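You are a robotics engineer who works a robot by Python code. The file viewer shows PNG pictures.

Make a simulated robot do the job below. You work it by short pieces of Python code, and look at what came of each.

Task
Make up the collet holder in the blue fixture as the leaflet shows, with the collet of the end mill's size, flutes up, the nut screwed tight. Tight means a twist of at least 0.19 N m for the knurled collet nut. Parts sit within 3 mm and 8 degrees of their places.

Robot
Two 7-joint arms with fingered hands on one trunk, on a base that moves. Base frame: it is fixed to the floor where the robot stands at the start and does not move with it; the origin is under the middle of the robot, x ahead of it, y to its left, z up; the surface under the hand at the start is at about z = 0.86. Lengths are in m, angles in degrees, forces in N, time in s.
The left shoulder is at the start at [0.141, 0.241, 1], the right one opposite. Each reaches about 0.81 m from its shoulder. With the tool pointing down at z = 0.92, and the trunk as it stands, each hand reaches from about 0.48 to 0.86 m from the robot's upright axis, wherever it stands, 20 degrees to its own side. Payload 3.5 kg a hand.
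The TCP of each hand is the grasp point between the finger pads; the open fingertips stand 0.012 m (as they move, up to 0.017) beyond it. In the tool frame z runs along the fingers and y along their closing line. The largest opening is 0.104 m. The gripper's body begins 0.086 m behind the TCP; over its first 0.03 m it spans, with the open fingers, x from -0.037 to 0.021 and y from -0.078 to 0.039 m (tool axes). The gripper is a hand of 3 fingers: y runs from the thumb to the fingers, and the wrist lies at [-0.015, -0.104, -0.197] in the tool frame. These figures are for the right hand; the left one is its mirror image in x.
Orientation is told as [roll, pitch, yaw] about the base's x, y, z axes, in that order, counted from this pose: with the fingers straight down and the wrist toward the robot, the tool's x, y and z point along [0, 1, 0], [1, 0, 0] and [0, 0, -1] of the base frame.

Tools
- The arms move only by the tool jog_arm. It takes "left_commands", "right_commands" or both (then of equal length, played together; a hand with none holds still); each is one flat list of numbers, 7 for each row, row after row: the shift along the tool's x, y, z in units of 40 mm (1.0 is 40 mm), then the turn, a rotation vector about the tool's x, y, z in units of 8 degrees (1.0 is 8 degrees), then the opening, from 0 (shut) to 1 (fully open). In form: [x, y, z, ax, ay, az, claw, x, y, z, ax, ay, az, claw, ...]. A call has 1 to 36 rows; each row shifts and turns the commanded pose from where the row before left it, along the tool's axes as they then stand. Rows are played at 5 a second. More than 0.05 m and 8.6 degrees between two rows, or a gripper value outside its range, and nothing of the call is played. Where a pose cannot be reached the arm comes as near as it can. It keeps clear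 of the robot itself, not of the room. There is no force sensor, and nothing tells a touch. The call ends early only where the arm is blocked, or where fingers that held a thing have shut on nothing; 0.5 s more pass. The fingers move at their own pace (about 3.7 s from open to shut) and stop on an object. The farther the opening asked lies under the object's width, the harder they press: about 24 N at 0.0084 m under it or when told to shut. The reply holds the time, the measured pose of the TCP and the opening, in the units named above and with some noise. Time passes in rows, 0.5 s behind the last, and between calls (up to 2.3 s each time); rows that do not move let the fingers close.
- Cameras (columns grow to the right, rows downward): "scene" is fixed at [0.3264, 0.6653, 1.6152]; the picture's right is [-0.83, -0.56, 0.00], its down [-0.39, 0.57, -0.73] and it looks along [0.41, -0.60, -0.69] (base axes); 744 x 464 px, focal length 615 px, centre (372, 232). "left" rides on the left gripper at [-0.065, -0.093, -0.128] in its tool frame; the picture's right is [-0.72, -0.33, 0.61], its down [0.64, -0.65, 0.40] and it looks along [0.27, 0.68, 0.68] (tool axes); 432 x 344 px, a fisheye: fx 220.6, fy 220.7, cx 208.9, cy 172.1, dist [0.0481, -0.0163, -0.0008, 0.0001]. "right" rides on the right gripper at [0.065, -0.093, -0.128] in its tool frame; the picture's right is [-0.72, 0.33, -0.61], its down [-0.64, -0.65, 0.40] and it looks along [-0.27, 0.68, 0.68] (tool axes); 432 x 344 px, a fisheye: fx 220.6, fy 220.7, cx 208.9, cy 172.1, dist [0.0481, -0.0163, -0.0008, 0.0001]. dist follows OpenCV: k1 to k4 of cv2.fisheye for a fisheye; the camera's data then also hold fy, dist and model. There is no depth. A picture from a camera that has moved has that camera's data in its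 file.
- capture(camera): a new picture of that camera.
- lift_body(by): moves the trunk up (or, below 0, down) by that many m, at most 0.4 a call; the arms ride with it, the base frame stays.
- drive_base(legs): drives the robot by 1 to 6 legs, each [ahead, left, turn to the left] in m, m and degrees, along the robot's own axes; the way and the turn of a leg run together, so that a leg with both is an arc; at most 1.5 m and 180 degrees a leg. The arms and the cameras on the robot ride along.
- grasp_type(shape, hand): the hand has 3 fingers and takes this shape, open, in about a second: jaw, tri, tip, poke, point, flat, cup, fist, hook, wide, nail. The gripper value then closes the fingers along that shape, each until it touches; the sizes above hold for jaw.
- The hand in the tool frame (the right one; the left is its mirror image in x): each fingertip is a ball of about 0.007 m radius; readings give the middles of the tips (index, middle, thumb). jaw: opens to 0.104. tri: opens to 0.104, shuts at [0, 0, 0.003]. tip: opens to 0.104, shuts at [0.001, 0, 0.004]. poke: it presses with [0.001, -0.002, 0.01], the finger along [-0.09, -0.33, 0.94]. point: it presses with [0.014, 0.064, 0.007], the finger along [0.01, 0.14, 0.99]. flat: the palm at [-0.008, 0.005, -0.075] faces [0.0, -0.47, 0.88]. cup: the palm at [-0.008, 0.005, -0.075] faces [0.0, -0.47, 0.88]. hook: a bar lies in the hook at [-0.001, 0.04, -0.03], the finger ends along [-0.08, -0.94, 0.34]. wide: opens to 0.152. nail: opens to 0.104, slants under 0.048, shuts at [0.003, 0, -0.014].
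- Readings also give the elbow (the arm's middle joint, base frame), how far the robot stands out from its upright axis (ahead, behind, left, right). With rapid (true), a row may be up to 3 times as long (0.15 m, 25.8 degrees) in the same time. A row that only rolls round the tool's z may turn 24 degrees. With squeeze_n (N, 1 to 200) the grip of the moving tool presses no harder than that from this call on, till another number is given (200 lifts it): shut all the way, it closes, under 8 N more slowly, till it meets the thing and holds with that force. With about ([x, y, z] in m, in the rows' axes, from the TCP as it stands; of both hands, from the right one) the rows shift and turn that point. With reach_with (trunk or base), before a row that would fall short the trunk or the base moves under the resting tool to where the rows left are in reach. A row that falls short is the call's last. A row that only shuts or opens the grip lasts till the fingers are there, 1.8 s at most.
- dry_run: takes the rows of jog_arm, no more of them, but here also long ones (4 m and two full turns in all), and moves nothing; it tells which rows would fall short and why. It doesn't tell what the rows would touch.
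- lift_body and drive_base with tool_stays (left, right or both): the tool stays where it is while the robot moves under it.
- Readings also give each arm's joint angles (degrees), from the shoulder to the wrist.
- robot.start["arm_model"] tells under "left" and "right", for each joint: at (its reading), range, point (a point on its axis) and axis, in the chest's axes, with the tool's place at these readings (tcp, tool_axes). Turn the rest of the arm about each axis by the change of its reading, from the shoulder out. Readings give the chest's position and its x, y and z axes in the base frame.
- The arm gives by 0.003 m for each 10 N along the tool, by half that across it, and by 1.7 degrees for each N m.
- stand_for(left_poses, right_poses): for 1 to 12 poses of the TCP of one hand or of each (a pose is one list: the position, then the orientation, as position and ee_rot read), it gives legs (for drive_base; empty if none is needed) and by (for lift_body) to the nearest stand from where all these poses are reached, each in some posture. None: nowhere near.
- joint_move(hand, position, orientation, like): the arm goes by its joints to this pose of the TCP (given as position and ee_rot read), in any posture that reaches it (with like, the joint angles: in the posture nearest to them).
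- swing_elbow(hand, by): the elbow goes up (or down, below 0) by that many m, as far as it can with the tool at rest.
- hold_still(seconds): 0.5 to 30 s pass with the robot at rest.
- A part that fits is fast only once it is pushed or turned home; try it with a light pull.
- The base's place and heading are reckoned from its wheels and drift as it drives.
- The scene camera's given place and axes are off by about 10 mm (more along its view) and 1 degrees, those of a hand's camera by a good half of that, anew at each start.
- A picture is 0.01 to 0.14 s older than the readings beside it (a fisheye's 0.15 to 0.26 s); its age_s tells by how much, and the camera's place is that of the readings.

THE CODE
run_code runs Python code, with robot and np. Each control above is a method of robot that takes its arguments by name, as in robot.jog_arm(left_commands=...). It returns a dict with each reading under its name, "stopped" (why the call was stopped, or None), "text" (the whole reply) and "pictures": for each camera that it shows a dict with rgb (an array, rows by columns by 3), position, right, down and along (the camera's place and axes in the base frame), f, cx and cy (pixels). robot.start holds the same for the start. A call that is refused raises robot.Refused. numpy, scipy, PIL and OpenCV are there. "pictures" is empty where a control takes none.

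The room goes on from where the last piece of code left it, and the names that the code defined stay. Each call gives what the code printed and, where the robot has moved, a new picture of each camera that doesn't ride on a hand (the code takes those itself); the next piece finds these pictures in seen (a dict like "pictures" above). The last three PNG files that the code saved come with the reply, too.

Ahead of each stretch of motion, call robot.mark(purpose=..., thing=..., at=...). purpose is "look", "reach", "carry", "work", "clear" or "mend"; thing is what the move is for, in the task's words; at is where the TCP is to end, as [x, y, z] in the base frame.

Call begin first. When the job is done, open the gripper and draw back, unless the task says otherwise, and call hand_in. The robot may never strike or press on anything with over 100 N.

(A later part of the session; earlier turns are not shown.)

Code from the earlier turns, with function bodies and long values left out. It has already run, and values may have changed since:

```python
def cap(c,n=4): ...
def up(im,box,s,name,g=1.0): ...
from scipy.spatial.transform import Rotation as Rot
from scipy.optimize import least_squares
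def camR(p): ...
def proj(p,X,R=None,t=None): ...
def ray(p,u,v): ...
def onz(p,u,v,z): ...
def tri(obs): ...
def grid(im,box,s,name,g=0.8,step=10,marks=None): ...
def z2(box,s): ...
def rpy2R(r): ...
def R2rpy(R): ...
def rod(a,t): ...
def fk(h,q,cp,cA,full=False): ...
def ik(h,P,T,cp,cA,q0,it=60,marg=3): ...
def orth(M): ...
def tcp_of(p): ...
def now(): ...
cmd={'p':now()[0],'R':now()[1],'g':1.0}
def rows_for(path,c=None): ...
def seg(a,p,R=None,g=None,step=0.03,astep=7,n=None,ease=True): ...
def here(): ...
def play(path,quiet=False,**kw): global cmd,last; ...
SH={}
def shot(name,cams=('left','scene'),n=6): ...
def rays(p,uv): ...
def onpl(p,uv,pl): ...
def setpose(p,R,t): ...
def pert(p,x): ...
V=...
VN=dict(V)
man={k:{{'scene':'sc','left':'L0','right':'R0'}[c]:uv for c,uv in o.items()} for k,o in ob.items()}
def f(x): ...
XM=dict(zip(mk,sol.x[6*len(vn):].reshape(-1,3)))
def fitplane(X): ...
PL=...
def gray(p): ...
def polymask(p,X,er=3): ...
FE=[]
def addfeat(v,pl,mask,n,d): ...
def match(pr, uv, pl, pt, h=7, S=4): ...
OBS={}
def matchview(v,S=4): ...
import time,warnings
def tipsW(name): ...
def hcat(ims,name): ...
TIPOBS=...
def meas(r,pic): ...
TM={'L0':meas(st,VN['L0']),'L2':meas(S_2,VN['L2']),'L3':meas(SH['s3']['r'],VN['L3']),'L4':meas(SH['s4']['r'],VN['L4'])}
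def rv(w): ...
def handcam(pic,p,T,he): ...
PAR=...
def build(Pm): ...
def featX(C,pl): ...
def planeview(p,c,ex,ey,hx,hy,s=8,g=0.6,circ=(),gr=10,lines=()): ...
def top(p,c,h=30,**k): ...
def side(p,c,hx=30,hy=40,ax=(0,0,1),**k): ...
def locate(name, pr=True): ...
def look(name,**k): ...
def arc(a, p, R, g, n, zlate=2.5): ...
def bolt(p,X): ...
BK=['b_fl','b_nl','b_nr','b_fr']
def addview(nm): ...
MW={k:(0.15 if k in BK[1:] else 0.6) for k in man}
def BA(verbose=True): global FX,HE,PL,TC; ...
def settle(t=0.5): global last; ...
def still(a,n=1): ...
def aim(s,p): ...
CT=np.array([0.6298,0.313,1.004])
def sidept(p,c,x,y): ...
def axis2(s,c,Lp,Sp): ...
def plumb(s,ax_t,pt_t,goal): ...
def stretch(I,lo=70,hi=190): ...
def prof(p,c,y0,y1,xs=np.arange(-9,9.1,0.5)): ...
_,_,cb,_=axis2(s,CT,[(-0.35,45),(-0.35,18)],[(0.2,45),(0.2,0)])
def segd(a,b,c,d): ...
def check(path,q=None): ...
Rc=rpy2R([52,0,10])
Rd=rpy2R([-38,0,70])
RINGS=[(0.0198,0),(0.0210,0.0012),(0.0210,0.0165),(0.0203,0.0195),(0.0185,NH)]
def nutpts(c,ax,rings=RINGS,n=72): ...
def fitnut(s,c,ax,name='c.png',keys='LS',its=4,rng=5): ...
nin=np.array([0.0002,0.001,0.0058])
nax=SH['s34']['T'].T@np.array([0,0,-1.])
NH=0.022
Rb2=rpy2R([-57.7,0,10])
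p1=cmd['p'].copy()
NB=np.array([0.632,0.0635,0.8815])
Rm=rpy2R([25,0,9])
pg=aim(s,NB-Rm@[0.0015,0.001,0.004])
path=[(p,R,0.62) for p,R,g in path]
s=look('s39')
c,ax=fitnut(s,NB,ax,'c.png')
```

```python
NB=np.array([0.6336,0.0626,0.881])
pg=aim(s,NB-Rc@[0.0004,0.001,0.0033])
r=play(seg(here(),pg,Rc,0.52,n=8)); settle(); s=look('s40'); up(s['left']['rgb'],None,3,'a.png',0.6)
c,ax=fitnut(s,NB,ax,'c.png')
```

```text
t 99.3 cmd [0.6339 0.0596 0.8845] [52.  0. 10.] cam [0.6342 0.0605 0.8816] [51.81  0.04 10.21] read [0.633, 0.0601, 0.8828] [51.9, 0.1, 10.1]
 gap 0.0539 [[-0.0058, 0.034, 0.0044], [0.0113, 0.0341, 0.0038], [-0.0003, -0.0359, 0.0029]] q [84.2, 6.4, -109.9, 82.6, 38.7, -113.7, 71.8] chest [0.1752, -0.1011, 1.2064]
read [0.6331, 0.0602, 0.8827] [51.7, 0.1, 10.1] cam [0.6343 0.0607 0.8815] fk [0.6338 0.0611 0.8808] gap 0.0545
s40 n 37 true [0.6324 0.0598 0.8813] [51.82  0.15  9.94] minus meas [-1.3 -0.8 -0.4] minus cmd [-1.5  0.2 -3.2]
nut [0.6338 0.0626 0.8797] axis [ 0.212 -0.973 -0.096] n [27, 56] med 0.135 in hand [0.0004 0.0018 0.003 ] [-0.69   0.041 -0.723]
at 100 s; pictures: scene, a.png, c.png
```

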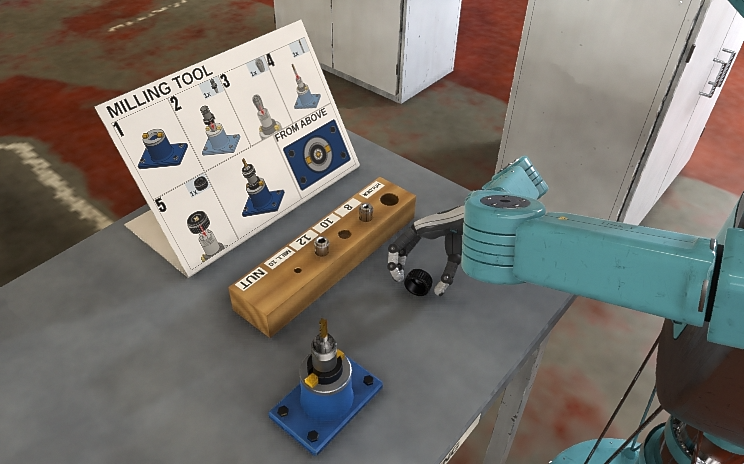

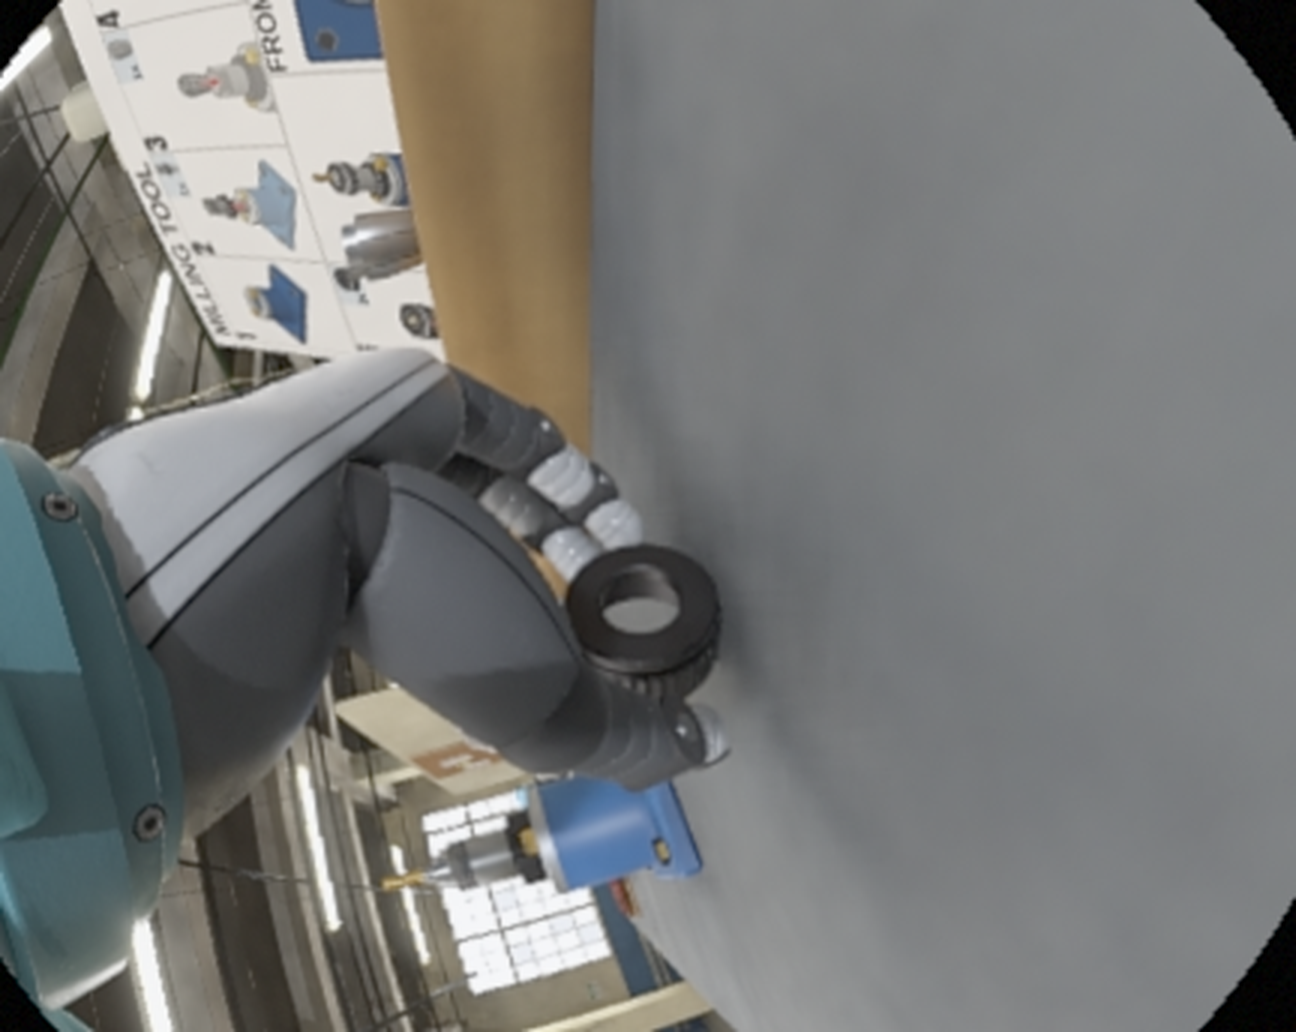

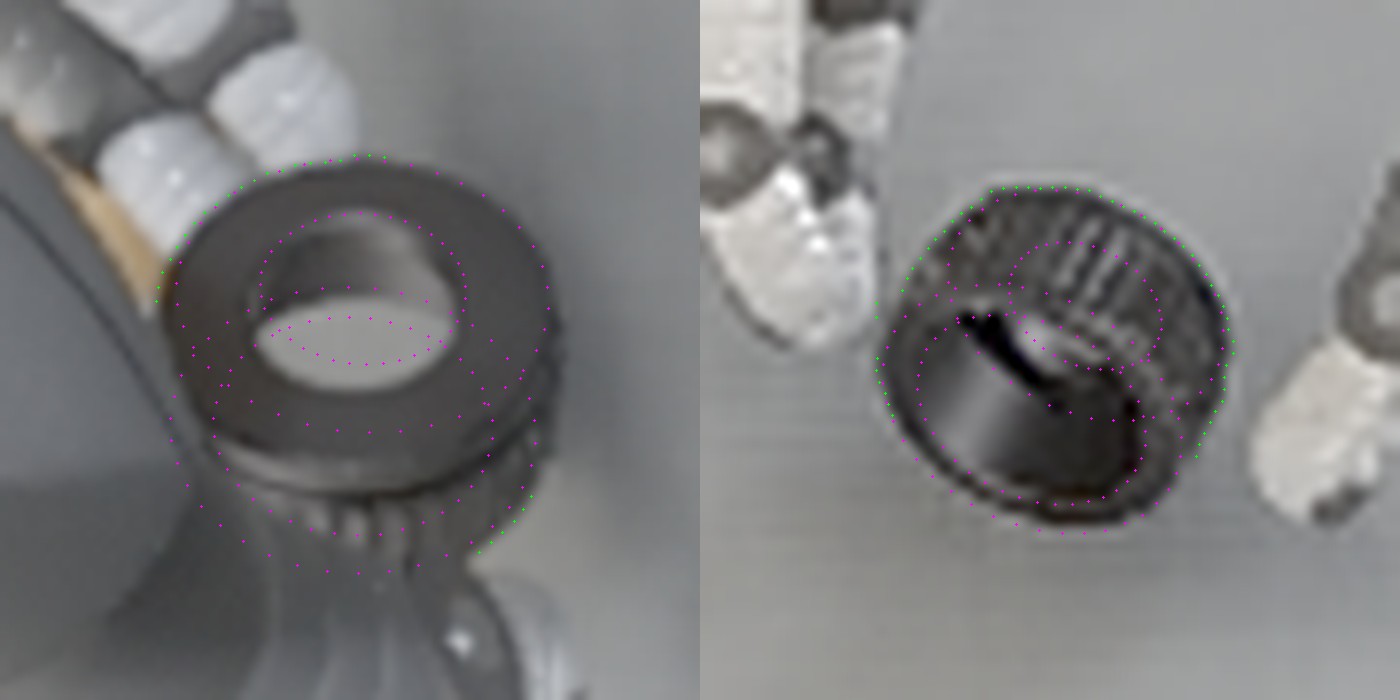

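```python
pg=cmd['p']+[0.0007,0,0.001]
r=play([(pg,Rc,0.48),(pg,Rc,0.45),(pg,Rc,0.0)],squeeze_n=14); settle(1.0); s=look('s41')
c,ax=fitnut(s,NB,[0.14,-0.99,0],'b.png')
r=play(seg(here(),cmd['p']+[0,0,0.012],n=3)); settle(1.0); s=look('s42')
c,ax=fitnut(s,c+s['p']-SH['s41']['p'],ax,'c.png')
```

```text
t 101.3 cmd [0.6346 0.0596 0.8855] [52.  0. 10.] cam [0.6359 0.061  0.8825] [51.67 -0.01 10.16] read [0.6351, 0.0616, 0.8832] [51.7, 0.1, 10.1]
 gap 0.0369 [[-0.0056, 0.0262, 0.0036], [0.0119, 0.0262, 0.0029], [-0.0005, -0.0252, 0.0031]] q [84.4, 6.6, -109.8, 82.8, 38.6, -113.6, 71.7] chest [0.1753, -0.1011, 1.2064]
read [0.635, 0.0616, 0.8832] [51.7, 0.1, 10.1] cam [0.6358 0.061  0.8826] fk [0.6349 0.0614 0.8826] gap 0.0367
s41 n 39 true [0.634  0.06   0.8825] [51.77  0.06  9.99] minus meas [-1.2 -1.3 -0.3] minus cmd [-0.6  0.4 -3. ]
nut [0.6355 0.0622 0.8799] axis [ 0.184 -0.982 -0.052] n [28, 61] med 0.165 in hand [-0.0008  0.0019  0.0031] [-0.659  0.011 -0.752]
t 103.1 cmd [0.6346 0.0596 0.8975] [52.  0. 10.] cam [0.6364 0.061  0.8953] [51.68 -0.01 10.15] read [0.6345, 0.0623, 0.8942] [51.7, 0.1, 10.1]
 gap 0.0366 [[-0.0056, 0.0262, 0.0036], [0.0114, 0.0246, 0.0036], [-0.0005, -0.0252, 0.0031]] q [85.5, 7.2, -108.9, 84.4, 39.2, -114.8, 71.2] chest [0.1753, -0.101, 1.2064]
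read [0.6346, 0.0622, 0.8942] [51.7, 0.1, 10.1] cam [0.6364 0.0608 0.8952] fk [0.635  0.0617 0.8943] gap 0.0367
s42 n 41 true [0.6335 0.0605 0.8942] [51.78  0.13  9.96] minus meas [-1.9 -1.1 -0.4] minus cmd [-1.1  0.9 -3.3]
nut [0.6351 0.0625 0.8915] axis [ 0.225 -0.974 -0.   ] n [50, 84] med 0.15 in hand [-0.001   0.0019  0.003 ] [-0.618  0.053 -0.784]
at 104 s; pictures: scene, b.png, c.png
```

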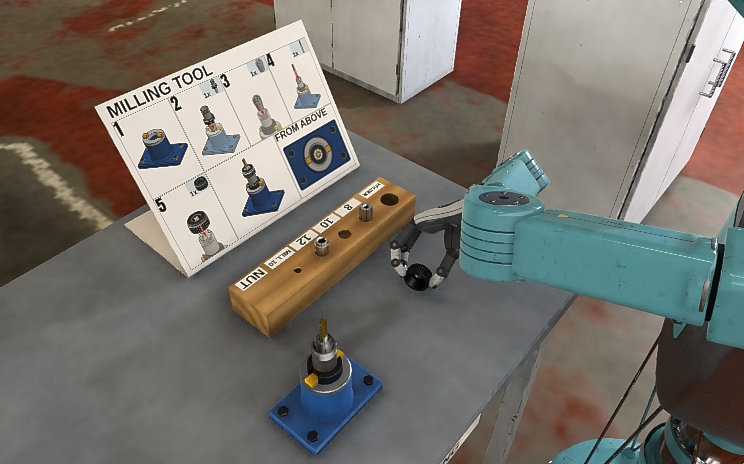

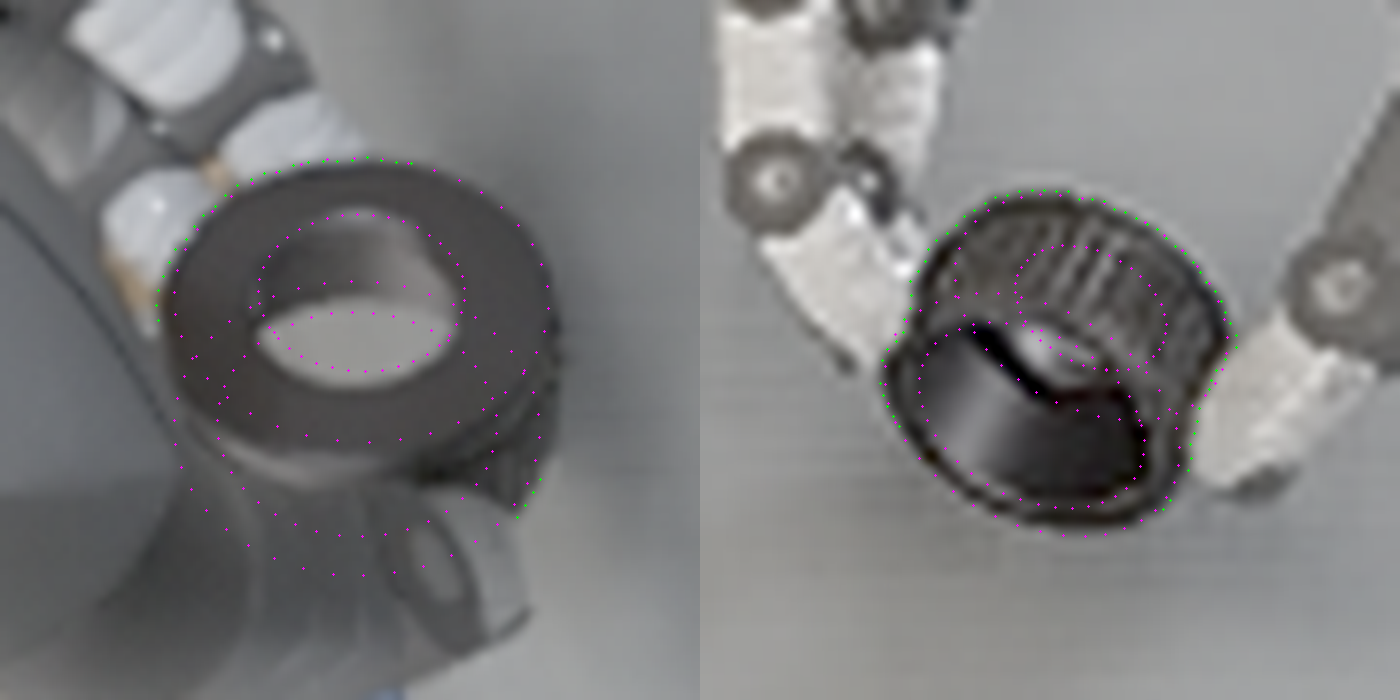

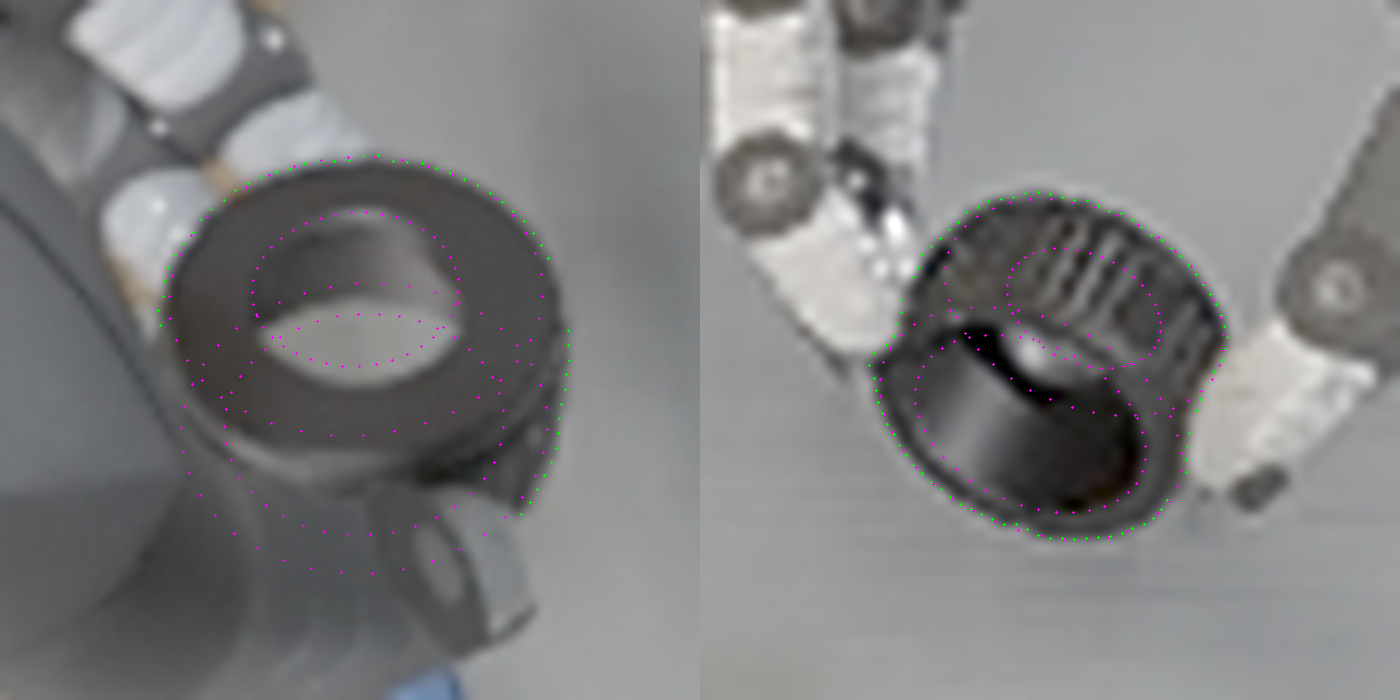

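```python
nin=np.array([-0.0008,0.0017,0.003]); nax=np.array([-0.62,0.0,-0.785]); nax/=np.linalg.norm(nax)
robot.mark(purpose='carry',thing='collet nut',at=[0.628,0.312,1.002])
pg=aim(s,np.array([0.6295,0.3131,1.063])-Rd@nin)
path=arc(here(),pg,Rd,0.0,24,zlate=-1.7)
check(path[2::3]); print(robot.dry_run(left_commands=rows_for(path)[0])['text'])
r=play(path); settle(); s=look('s43'); up(s['left']['rgb'],None,3,'a.png',0.6)
c,ax=fitnut(s,s['p']+s['T']@nin,s['T']@nax,'c.png')
hcat([side(s[k],CT+[0,0,0.025],35,80,s=7,lines=(-21.5,21.5),g=0.45) for k in 'LS'],'b.png')
```

```text
[0.634 0.07  0.916] [48. -2. 12.] e 0.0 q [  92.    9. -112.   90.   46. -114.   78.] forearm 0.239 hand 0.297 cam [ 0.563 -0.091  0.953] wr [ 0.56 -0.09  1.05] elz 1.16
[0.634 0.099 0.954] [39. -6. 18.] e 0.0 q [  97.   19. -109.  101.   48. -114.   87.] forearm 0.235 hand 0.258 cam [ 0.571 -0.062  1.006] wr [ 0.55 -0.05  1.1 ] elz 1.2
[0.632 0.139 0.996] [ 24. -11.  28.] e 0.0001 q [ 101.   33. -104.  112.   48. -113.   97.] forearm 0.242 hand 0.206 cam [ 0.581 -0.017  1.07 ] wr [0.54 0.02 1.16] elz 1.22
[0.631 0.186 1.03 ] [  7. -13.  40.] e 0.0001 q [ 103.   48.  -98.  121.   47. -109.  106.] forearm 0.255 hand 0.158 cam [0.585 0.042 1.129] wr [0.53 0.09 1.2 ] elz 1.22
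[0.63  0.232 1.052] [-10. -11.  52.] e 0.0001 q [ 103.   62.  -93.  127.   46. -102.  114.] forearm 0.264 hand 0.124 cam [0.583 0.107 1.173] wr [0.51 0.15 1.22] elz 1.22
[0.629 0.272 1.064] [-25.  -6.  62.] e 0.0 q [101.  74. -90. 130.  44. -92. 123.] forearm 0.259 hand 0.109 cam [0.575 0.167 1.2  ] wr [0.49 0.21 1.22] elz 1.21
[0.628 0.301 1.068] [-34.  -2.  68.] e 0.0 q [ 99.  82. -89. 130.  42. -84. 129.] forearm 0.25 hand 0.106 cam [0.567 0.21  1.211] wr [0.47 0.25 1.22] elz 1.21
[0.628 0.311 1.068] [-38.   0.  70.] e 0.0 q [ 99.  85. -89. 130.  42. -80. 132.] forearm 0.248 hand 0.107 cam [0.563 0.226 1.213] wr [0.47 0.26 1.21] elz 1.21
every row is in reach
left fingertips at the last pose, as now bent (base frame): [[0.643, 0.335, 1.067], [0.629, 0.34, 1.057], [0.62, 0.289, 1.064]]
t 109.4 cmd [0.6277 0.3115 1.0681] [-38.   0.  70.] cam [0.6282 0.3128 1.0664] [-38.35   0.07  69.97] read [0.6288, 0.3129, 1.0664] [-38.3, 0.0, 70.0]
 gap 0.0369 [[-0.0067, 0.0246, 0.004], [0.0111, 0.0251, 0.0033], [-0.0006, -0.0262, 0.0028]] q [113.9, 85.0, -106.0, 130.2, 41.2, -78.5, 133.9] chest [0.1745, -0.1007, 1.2075]
read [0.6291, 0.3131, 1.066] [-38.0, -0.1, 70.1] cam [0.629  0.313  1.0661] fk [0.6273 0.3132 1.0649] gap 0.0369
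s43 n 20 true [0.6295 0.3147 1.065 ] [-38.01  -0.2   70.04] minus meas [ 1.1  1.5 -0.7] minus cmd [ 1.8  3.2 -3.2]
nut [0.6317 0.314  1.0645] axis [-0.077 -0.07   0.995] n [47, 14] med 0.1525 in hand [-0.0015  0.0001  0.0018] [-0.574 -0.089 -0.814]
side right = [ 0.792 -0.611  0.   ] elev 59.4 dist 0.209
side right = [-0.764 -0.645  0.   ] elev 51.6 dist 0.754
at 110 s; pictures: scene, a.png, c.png, b.png
```

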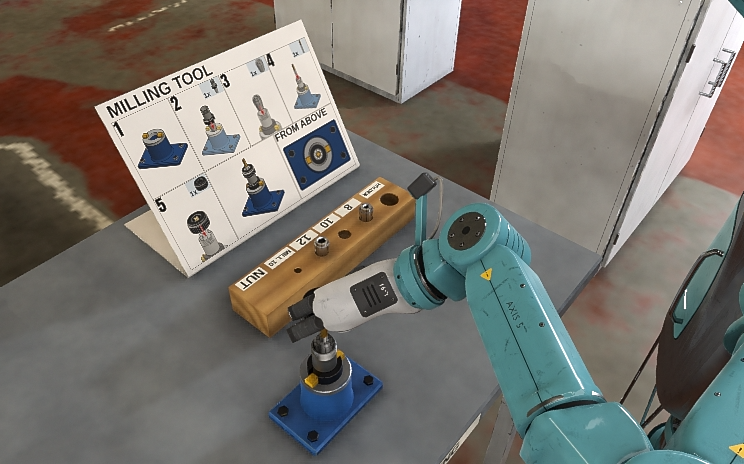

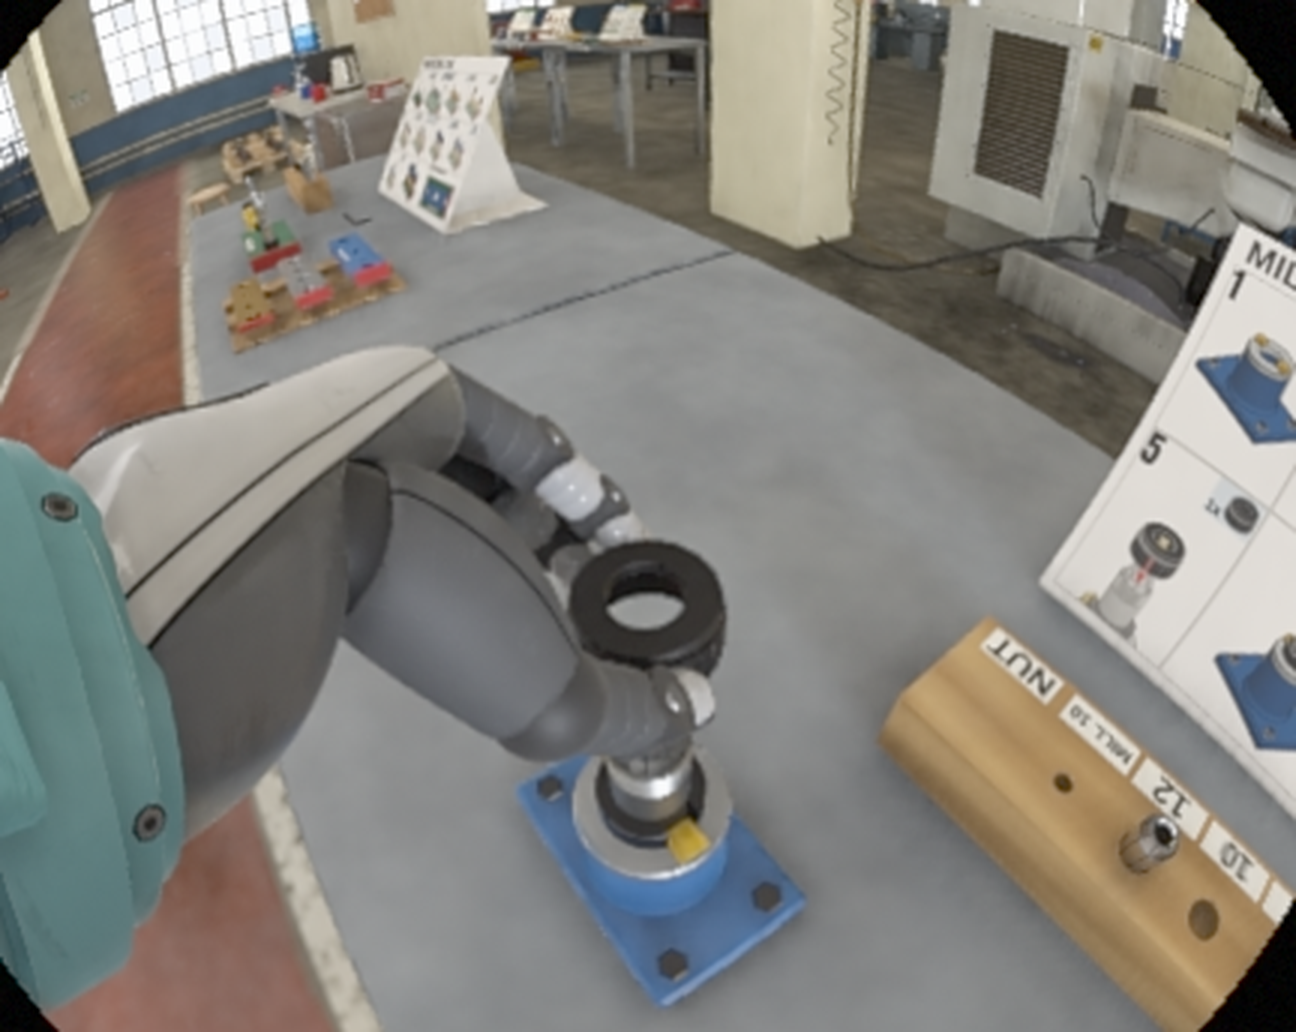

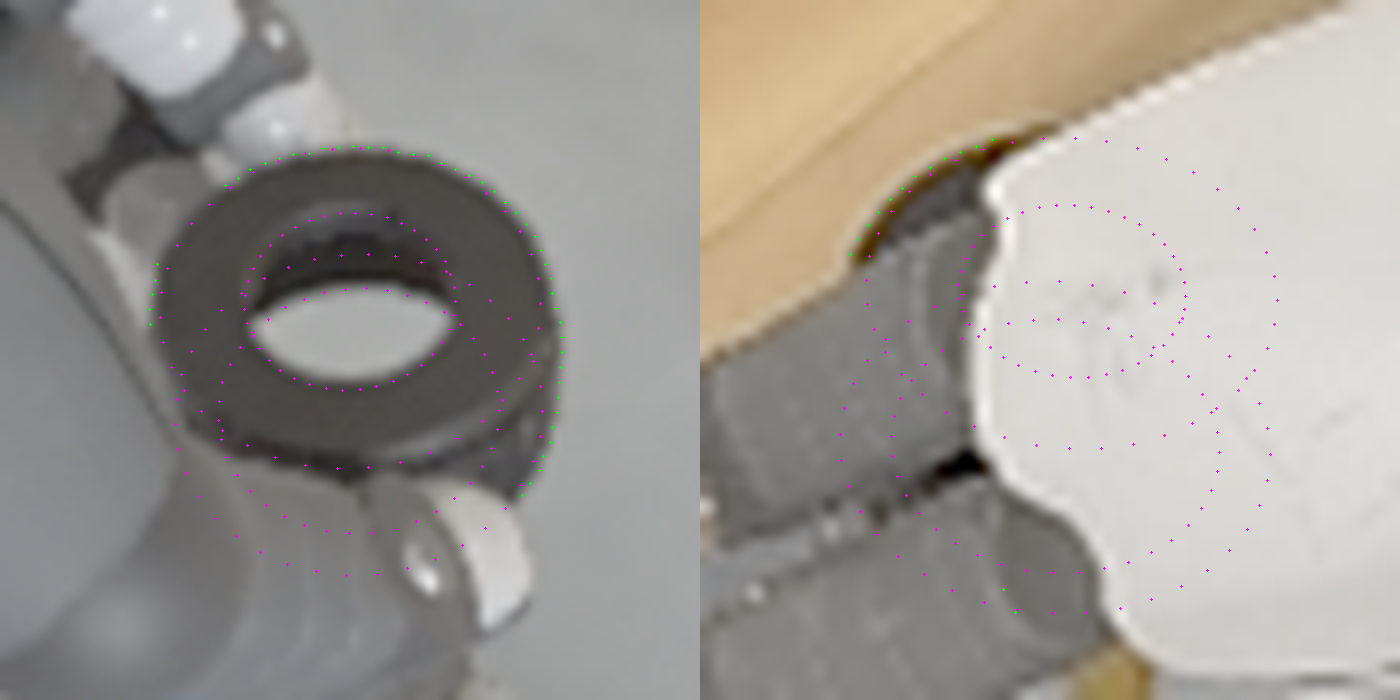

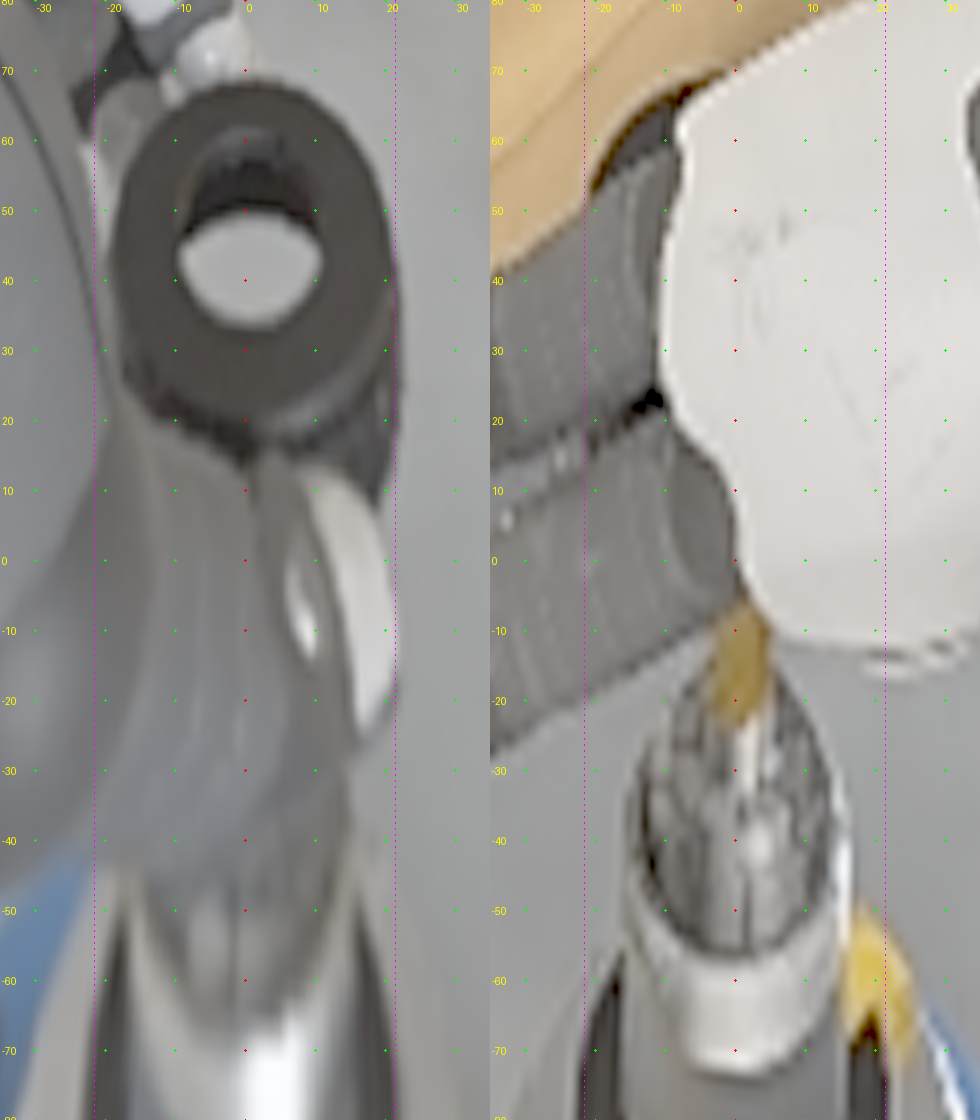

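```python
V_old=dict(V); HE_old=HE.copy()
ct_obs=[(v,proj(V[v],cb)[0]) for v in ('sc','s24','s25')]
new=['s12b','s15','s17','s18','s23','s24','s25','s27','s31','s32','s33','s35','s36','s38','s39','s40','s42','s43']
for nm in new:
    addview(nm)
    for k in BK:
        c_=bolt(V[nm],XM[k])
        if c_ is not None and nm not in('s39','s40','s42'): man[k][nm]=c_
print({k:list(man[k]) for k in BK})
MOV=['L3','L4','s5','s7','s8','s9','s10','s11','s12']
def BA(verbose=True):
    global PL,HE,TC,FX
    keys=list(PAR); sz=np.cumsum([0]+[len(PAR[k]) for k in keys])
    un=lambda x:{k:x[sz[i]:sz[i+1]] for i,k in enumerate(keys)}
    def f(x,rep=False):
        Pm=un(x); C,TC,pl=build(Pm); X=featX(C,pl); res=[]
        for v in C:
            idx=[j for j in OBS[v] if FE[j][0]!=v]
            if idx:
                e=proj(C[v],X[idx])-np.array([OBS[v][j] for j in idx]); res.append(e.ravel()/0.2)
                if rep: print(v,len(idx),'med px',np.median(np.abs(e)).round(2),(Pm[v][:3]*1000).round(1),np.degrees(Pm[v][3:]).round(2))
            ks=[k for k in man if v in man[k]]
            if ks: res.append(((proj(C[v],np.array([Pm['X'+k] for k in ks]))-np.array([man[k][v] for k in ks]))/np.array([[MW[k]] for k in ks])).ravel())
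        for v,(nm,h,s) in TIPOBS.items():
            tp=TC[v][0]+np.array(SH[nm]['r']['left_fingertips'])@TC[v][1].T
            e1=proj(C[v],tp)-h; e2=proj(C['sc'],tp)-s; res+=[(e1/np.array([[3],[3],[6]])).ravel(),e2.ravel()/3.0]
        for v in TM:
            res+=[Pm[v]/(np.array([3,3,0.7,1,1,4]) if v=='L0' else np.array([.7,.7,.7,1,1,1])*(3 if v in MOV else 1))*1000]
        for v in('R0','R2','he'): res+=[Pm[v]/np.array([5,5,5,8,8,8])*1000]
        res+=[(Pm['R0']-Pm['R2'])/np.array([3,3,1.5,2,2,4])*1000,Pm['sc']/0.015,[Pm['z'][1]/0.005]]
        return np.concatenate(res)
    s=least_squares(f,np.concatenate([PAR[k] for k in keys]),loss='soft_l1',f_scale=1.5,x_scale=0.002,max_nfev=12)
    PAR.update(un(s.x)); C,TC,PL=build(PAR); V.update(C); HE=PAR['he']; FX=featX(C,PL)
    for k in man: XM[k]=PAR['X'+k]
    for nm in SH:
        if nm in TC: SH[nm]['p'],SH[nm]['T']=TC[nm]; SH[nm]['L']=V[nm]
        SH[nm]['S']=setpose(SH[nm]['scene'],camR(V['sc']),V['sc']['position'])
    if verbose: f(s.x,True); print('he',(HE[:3]*1000).round(1),np.degrees(HE[3:]).round(2),PAR['z'])
t=time.time(); BA(); print(time.time()-t)
CT,res=tri([(V[v],*uv) for v,uv in ct_obs]); print(CT,res)
for k in BK: print(k,XM[k].round(4))
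print(np.mean([XM[k] for k in BK],0), (XM['b_nl']+XM['b_fr'])/2)
s=SH['s43']; print(s['p'],R2rpy(s['T']))
F0=np.r_[CT[:2],CT[2]-0.069]
hcat([top(SH[k]['L'],F0,42,circ=(23,34.5),g=0.5,s=7) for k in ('s43','s24')]+[top(s['S'],F0,42,circ=(23,34.5),g=0.5,s=7)],'a.png')
hcat([up(SH[k]['left']['rgb'],(180,170,255,245),9,None,0.45) for k in('s42','s43')],'b.png')
```

```text
{'b_fl': ['sc', 'L0'], 'b_nl': ['sc', 's8'], 'b_nr': ['L0', 'L2', 's8', 's9', 's10', 's11', 's15', 's17', 's24', 's25', 's27', 's43'], 'b_fr': ['R0', 'L3', 's8', 's9', 's10', 's11', 's15', 's17', 's24', 's25', 's27', 's43']}
sc 9 med px 0.15 [-0.4  4.5  3.2] [-1.07  0.69  0.37]
R0 65 med px 0.06 [-5.1  1.3  8.6] [-0.25  0.22 -0.24]
R2 81 med px 0.06 [-4.1  2.5  8. ] [-0.3   0.25 -0.1 ]
L0 51 med px 0.05 [-0.7 -1.5 -0.6] [ 0.03 -0.01  0.03]
L2 70 med px 0.06 [ 0.2 -0.8 -0.5] [ 0.02 -0.05  0.02]
L3 69 med px 0.06 [-0.6  0.7  0.8] [0.05 0.11 0.02]
L4 29 med px 0.06 [-0.2  0.7  0.4] [0.04 0.09 0.06]
s5 60 med px 0.06 [-0.  -0.3  1.3] [ 0.02 -0.04  0.05]
s7 53 med px 0.05 [ 0.1 -0.1 -0.1] [0.01 0.02 0.07]
s8 39 med px 0.05 [-0.1 -1.6  0.5] [-0.   -0.04  0.01]
s9 23 med px 0.06 [-0.4  0.4  2.5] [-0.06 -0.03  0.05]
s10 19 med px 0.06 [-0.4 -0.4 -0.9] [-0.    0.   -0.04]
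s11 33 med px 0.06 [-0.2  0.3 -3.1] [0.03 0.03 0.02]
s12 50 med px 0.05 [-0.2  1.5 -0.6] [-0.05  0.07  0.06]
s12b 59 med px 0.05 [ 0.2  0.8 -0.7] [-0.05  0.01  0.06]
s15 37 med px 0.05 [ 0.1  0.3 -0.1] [ 0.01  0.01 -0.02]
s17 33 med px 0.04 [ 0.1 -0.3 -0.7] [0.02 0.   0.01]
s18 54 med px 0.05 [-0.4 -0.4 -0.3] [-0.02  0.01  0.03]
s23 59 med px 0.04 [ 0.3 -0.   0.5] [-0.03  0.01  0.07]
s24 54 med px 0.06 [0.  0.1 0.4] [-0.    0.01 -0.02]
s25 52 med px 0.05 [ 0.7 -0.1 -0.4] [-0.04  0.04  0.04]
s27 37 med px 0.04 [-0.2  0.4 -0.1] [ 0.01 -0.01 -0.  ]
s31 40 med px 0.06 [0.3 0.  0.5] [-0.05 -0.04  0.03]
s32 24 med px 0.05 [0.4 0.2 0.1] [-0.    0.02 -0.02]
s33 24 med px 0.05 [ 0.2  0.4 -0. ] [-0.    0.06 -0.04]
s35 24 med px 0.05 [ 0.6 -0.2  0.1] [ 0.02  0.05 -0.07]
s36 45 med px 0.04 [0.  0.2 0.2] [-0.01  0.01 -0.01]
s38 40 med px 0.03 [-0.1  0.5  0.2] [ 0.02 -0.   -0.02]
s39 41 med px 0.06 [-0.7 -0.3  0.4] [ 0.05 -0.03 -0.02]
s40 37 med px 0.06 [-0.8 -0.5  0.1] [ 0.05  0.01 -0.02]
s42 41 med px 0.06 [-1.3 -0.6  0. ] [ 0.02  0.01 -0.01]
s43 20 med px 0.06 [0.3 0.1 0.1] [ 0.04 -0.05 -0.02]
he [ 0.6 -9.4 -5. ] [-0.17  0.27  0.12] [0.9140696  0.01532819]
8.80163311958313
[0.62951513 0.31267517 1.00488125] [array([0.02, 0.03]), array([ 0.07, -0.1 ]), array([-0.1 ,  0.06])]
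b_fl [0.663  0.365  0.8782]
b_nl [0.6072 0.3708 0.877 ]
b_nr [0.5967 0.2594 0.8757]
b_fr [0.6522 0.2543 0.876 ]
[0.62980491 0.31236209 0.87672049] [0.62971299 0.31251461 0.87649991]
[0.62877132 0.31325302 1.06580877] [-38.06468537  -0.11664429  70.0132648 ]
at 110 s; pictures: a.png, b.png
```

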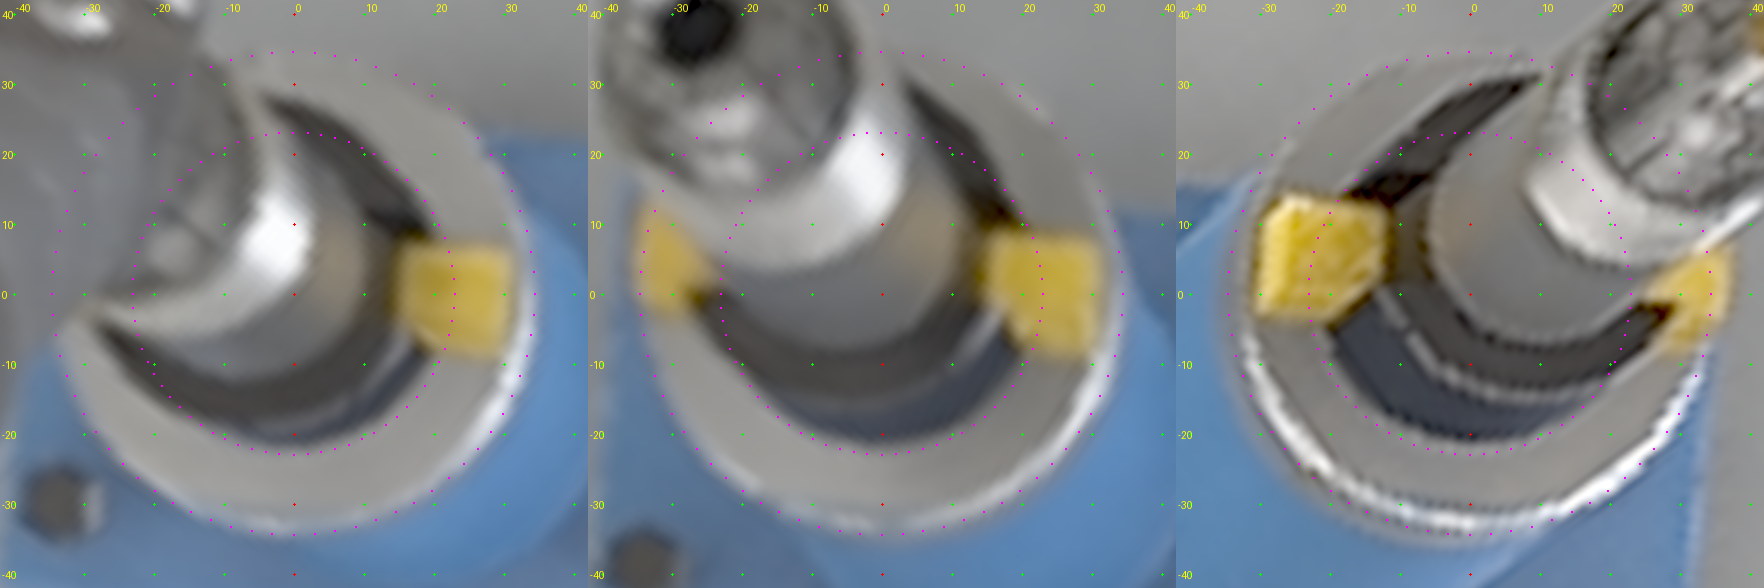

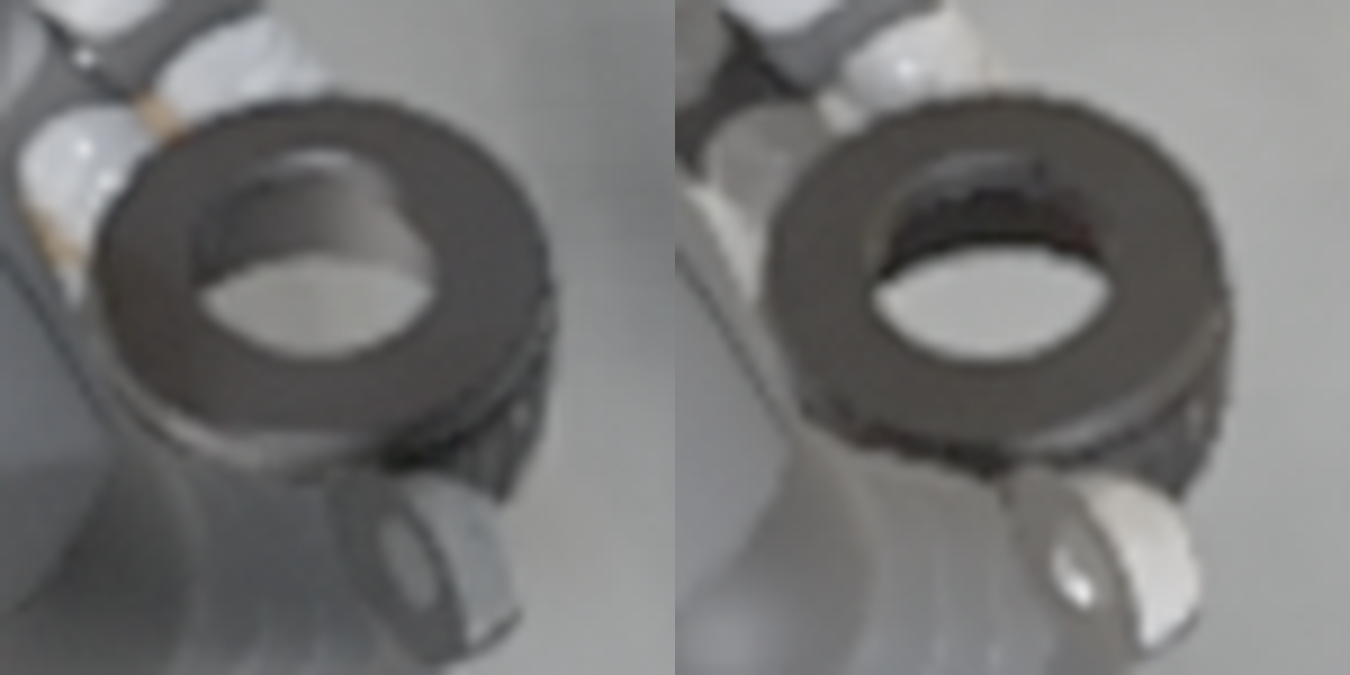

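```python
def locate(name,pr=True):
    s=SH[name]; p,T=meas(s['r'],s['left']); v=name
    VN[v]=s['left']; V[v]=handcam(s['left'],p,T,HE); o=matchview(v,3); idx=list(o)
    uv=[o[j] for j in idx]; X=[FX[j] for j in idx]; w=[0.25]*len(idx); nb=0
    for k in BK:
        c_=bolt(V[v],XM[k])
        if c_ is not None: uv.append(c_); X.append(XM[k]); w.append(0.15 if k in BK[2:] else 0.4); nb+=1
    uv=np.array(uv).reshape(-1,2); X=np.array(X).reshape(-1,3); w=np.array(w).reshape(-1,1)
    def f(x):
        c=handcam(s['left'],p+x[:3],rv(x[3:])@T,HE)
        return np.r_[(((proj(c,X)-uv)/w).ravel() if len(X) else []),x/np.array([.6,.6,.6,1,1,1])*1000]
    x=least_squares(f,np.zeros(6),loss='soft_l1',x_scale=0.001).x
    s['p'],s['T']=p+x[:3],rv(x[3:])@T; V[v]=s['L']=handcam(s['left'],s['p'],s['T'],HE)
    if 'scene' in s: s['S']=setpose(s['scene'],camR(V['sc']),V['sc']['position'])
    s['cmd']=dict(cmd)
    if pr: print(name,'n',len(idx),nb,'true',s['p'].round(4),R2rpy(s['T']).round(2),'minus meas',(x[:3]*1000).round(1),'minus cmd',((s['p']-cmd['p'])*1000).round(1),'rot',np.degrees(Rot.from_matrix(s['T']@cmd['R'].T).as_rotvec()).round(2))
    return s
q=SH['s42']; c,ax=fitnut(q,q['p']+q['T']@nin,q['T']@nax,'c.png'); nin=q['T'].T@(c-q['p'])
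print('nut now',s['p']+s['T']@nin,s['T']@nax)
pg=aim(s,np.r_[CT[:2],1.016]-s['T']@nin)
a=seg(here(),np.r_[pg[:2],cmd['p'][2]-0.008],n=2,ease=False)
r=play(a+seg(a[-1],pg,n=7)); settle(); s=look('s44'); print('nut now',s['p']+s['T']@nin)
up(s['left']['rgb'],(160,150,280,320),6,'a.png',0.5)
hcat([side(s[k],CT+[0,0,0.005],35,60,s=9,lines=(-21.5,21.5),g=0.45) for k in 'LS'],'b.png')
c,ax=fitnut(s,s['p']+s['T']@nin,s['T']@nax,'c.png')
```

```text
nut [0.6358 0.0623 0.8921] axis [ 0.227 -0.974  0.006] n [49, 85] med 0.15 in hand [-0.0014  0.002   0.0024] [-0.613  0.052 -0.788]
nut now [0.63184556 0.31427138 1.06480458] [ 0.0031965  -0.00332887  0.99998935]
t 112.1 cmd [0.6254 0.3099 1.0193] [-38.   0.  70.] cam [0.6254 0.3138 1.0163] [-38.12   0.01  69.91] read [0.6252, 0.312, 1.0176] [-38.1, 0.0, 69.9]
 gap 0.0369 [[-0.0067, 0.0246, 0.004], [0.0111, 0.0251, 0.0033], [-0.0006, -0.0262, 0.0028]] q [106.9, 84.5, -109.5, 130.1, 32.5, -74.5, 140.4] chest [0.1746, -0.1007, 1.2075]
read [0.6254, 0.3121, 1.0173] [-38.0, -0.1, 70.0] cam [0.6256 0.3139 1.016 ] fk [0.6253 0.3127 1.0169] gap 0.0369
s44 n 13 2 true [0.6259 0.3125 1.0168] [-38.1   -0.07  69.98] minus meas [ 0.5 -0.4  0.1] minus cmd [ 0.5  2.6 -2.5] rot [ 0.03 -0.12 -0.02]
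nut now [0.62898819 0.31353119 1.01578888]
side right = [ 0.783 -0.622  0.   ] elev 54.1 dist 0.187
side right = [-0.762 -0.648  0.   ] elev 52.4 dist 0.768
nut [0.6281 0.3123 1.0172] axis [-0.036  0.008  0.999] n [44, 25] med 0.1525 in hand [-0.002   0.0006  0.001 ] [-0.588 -0.003 -0.809]
at 113 s; pictures: scene, a.png, b.png, c.png
```

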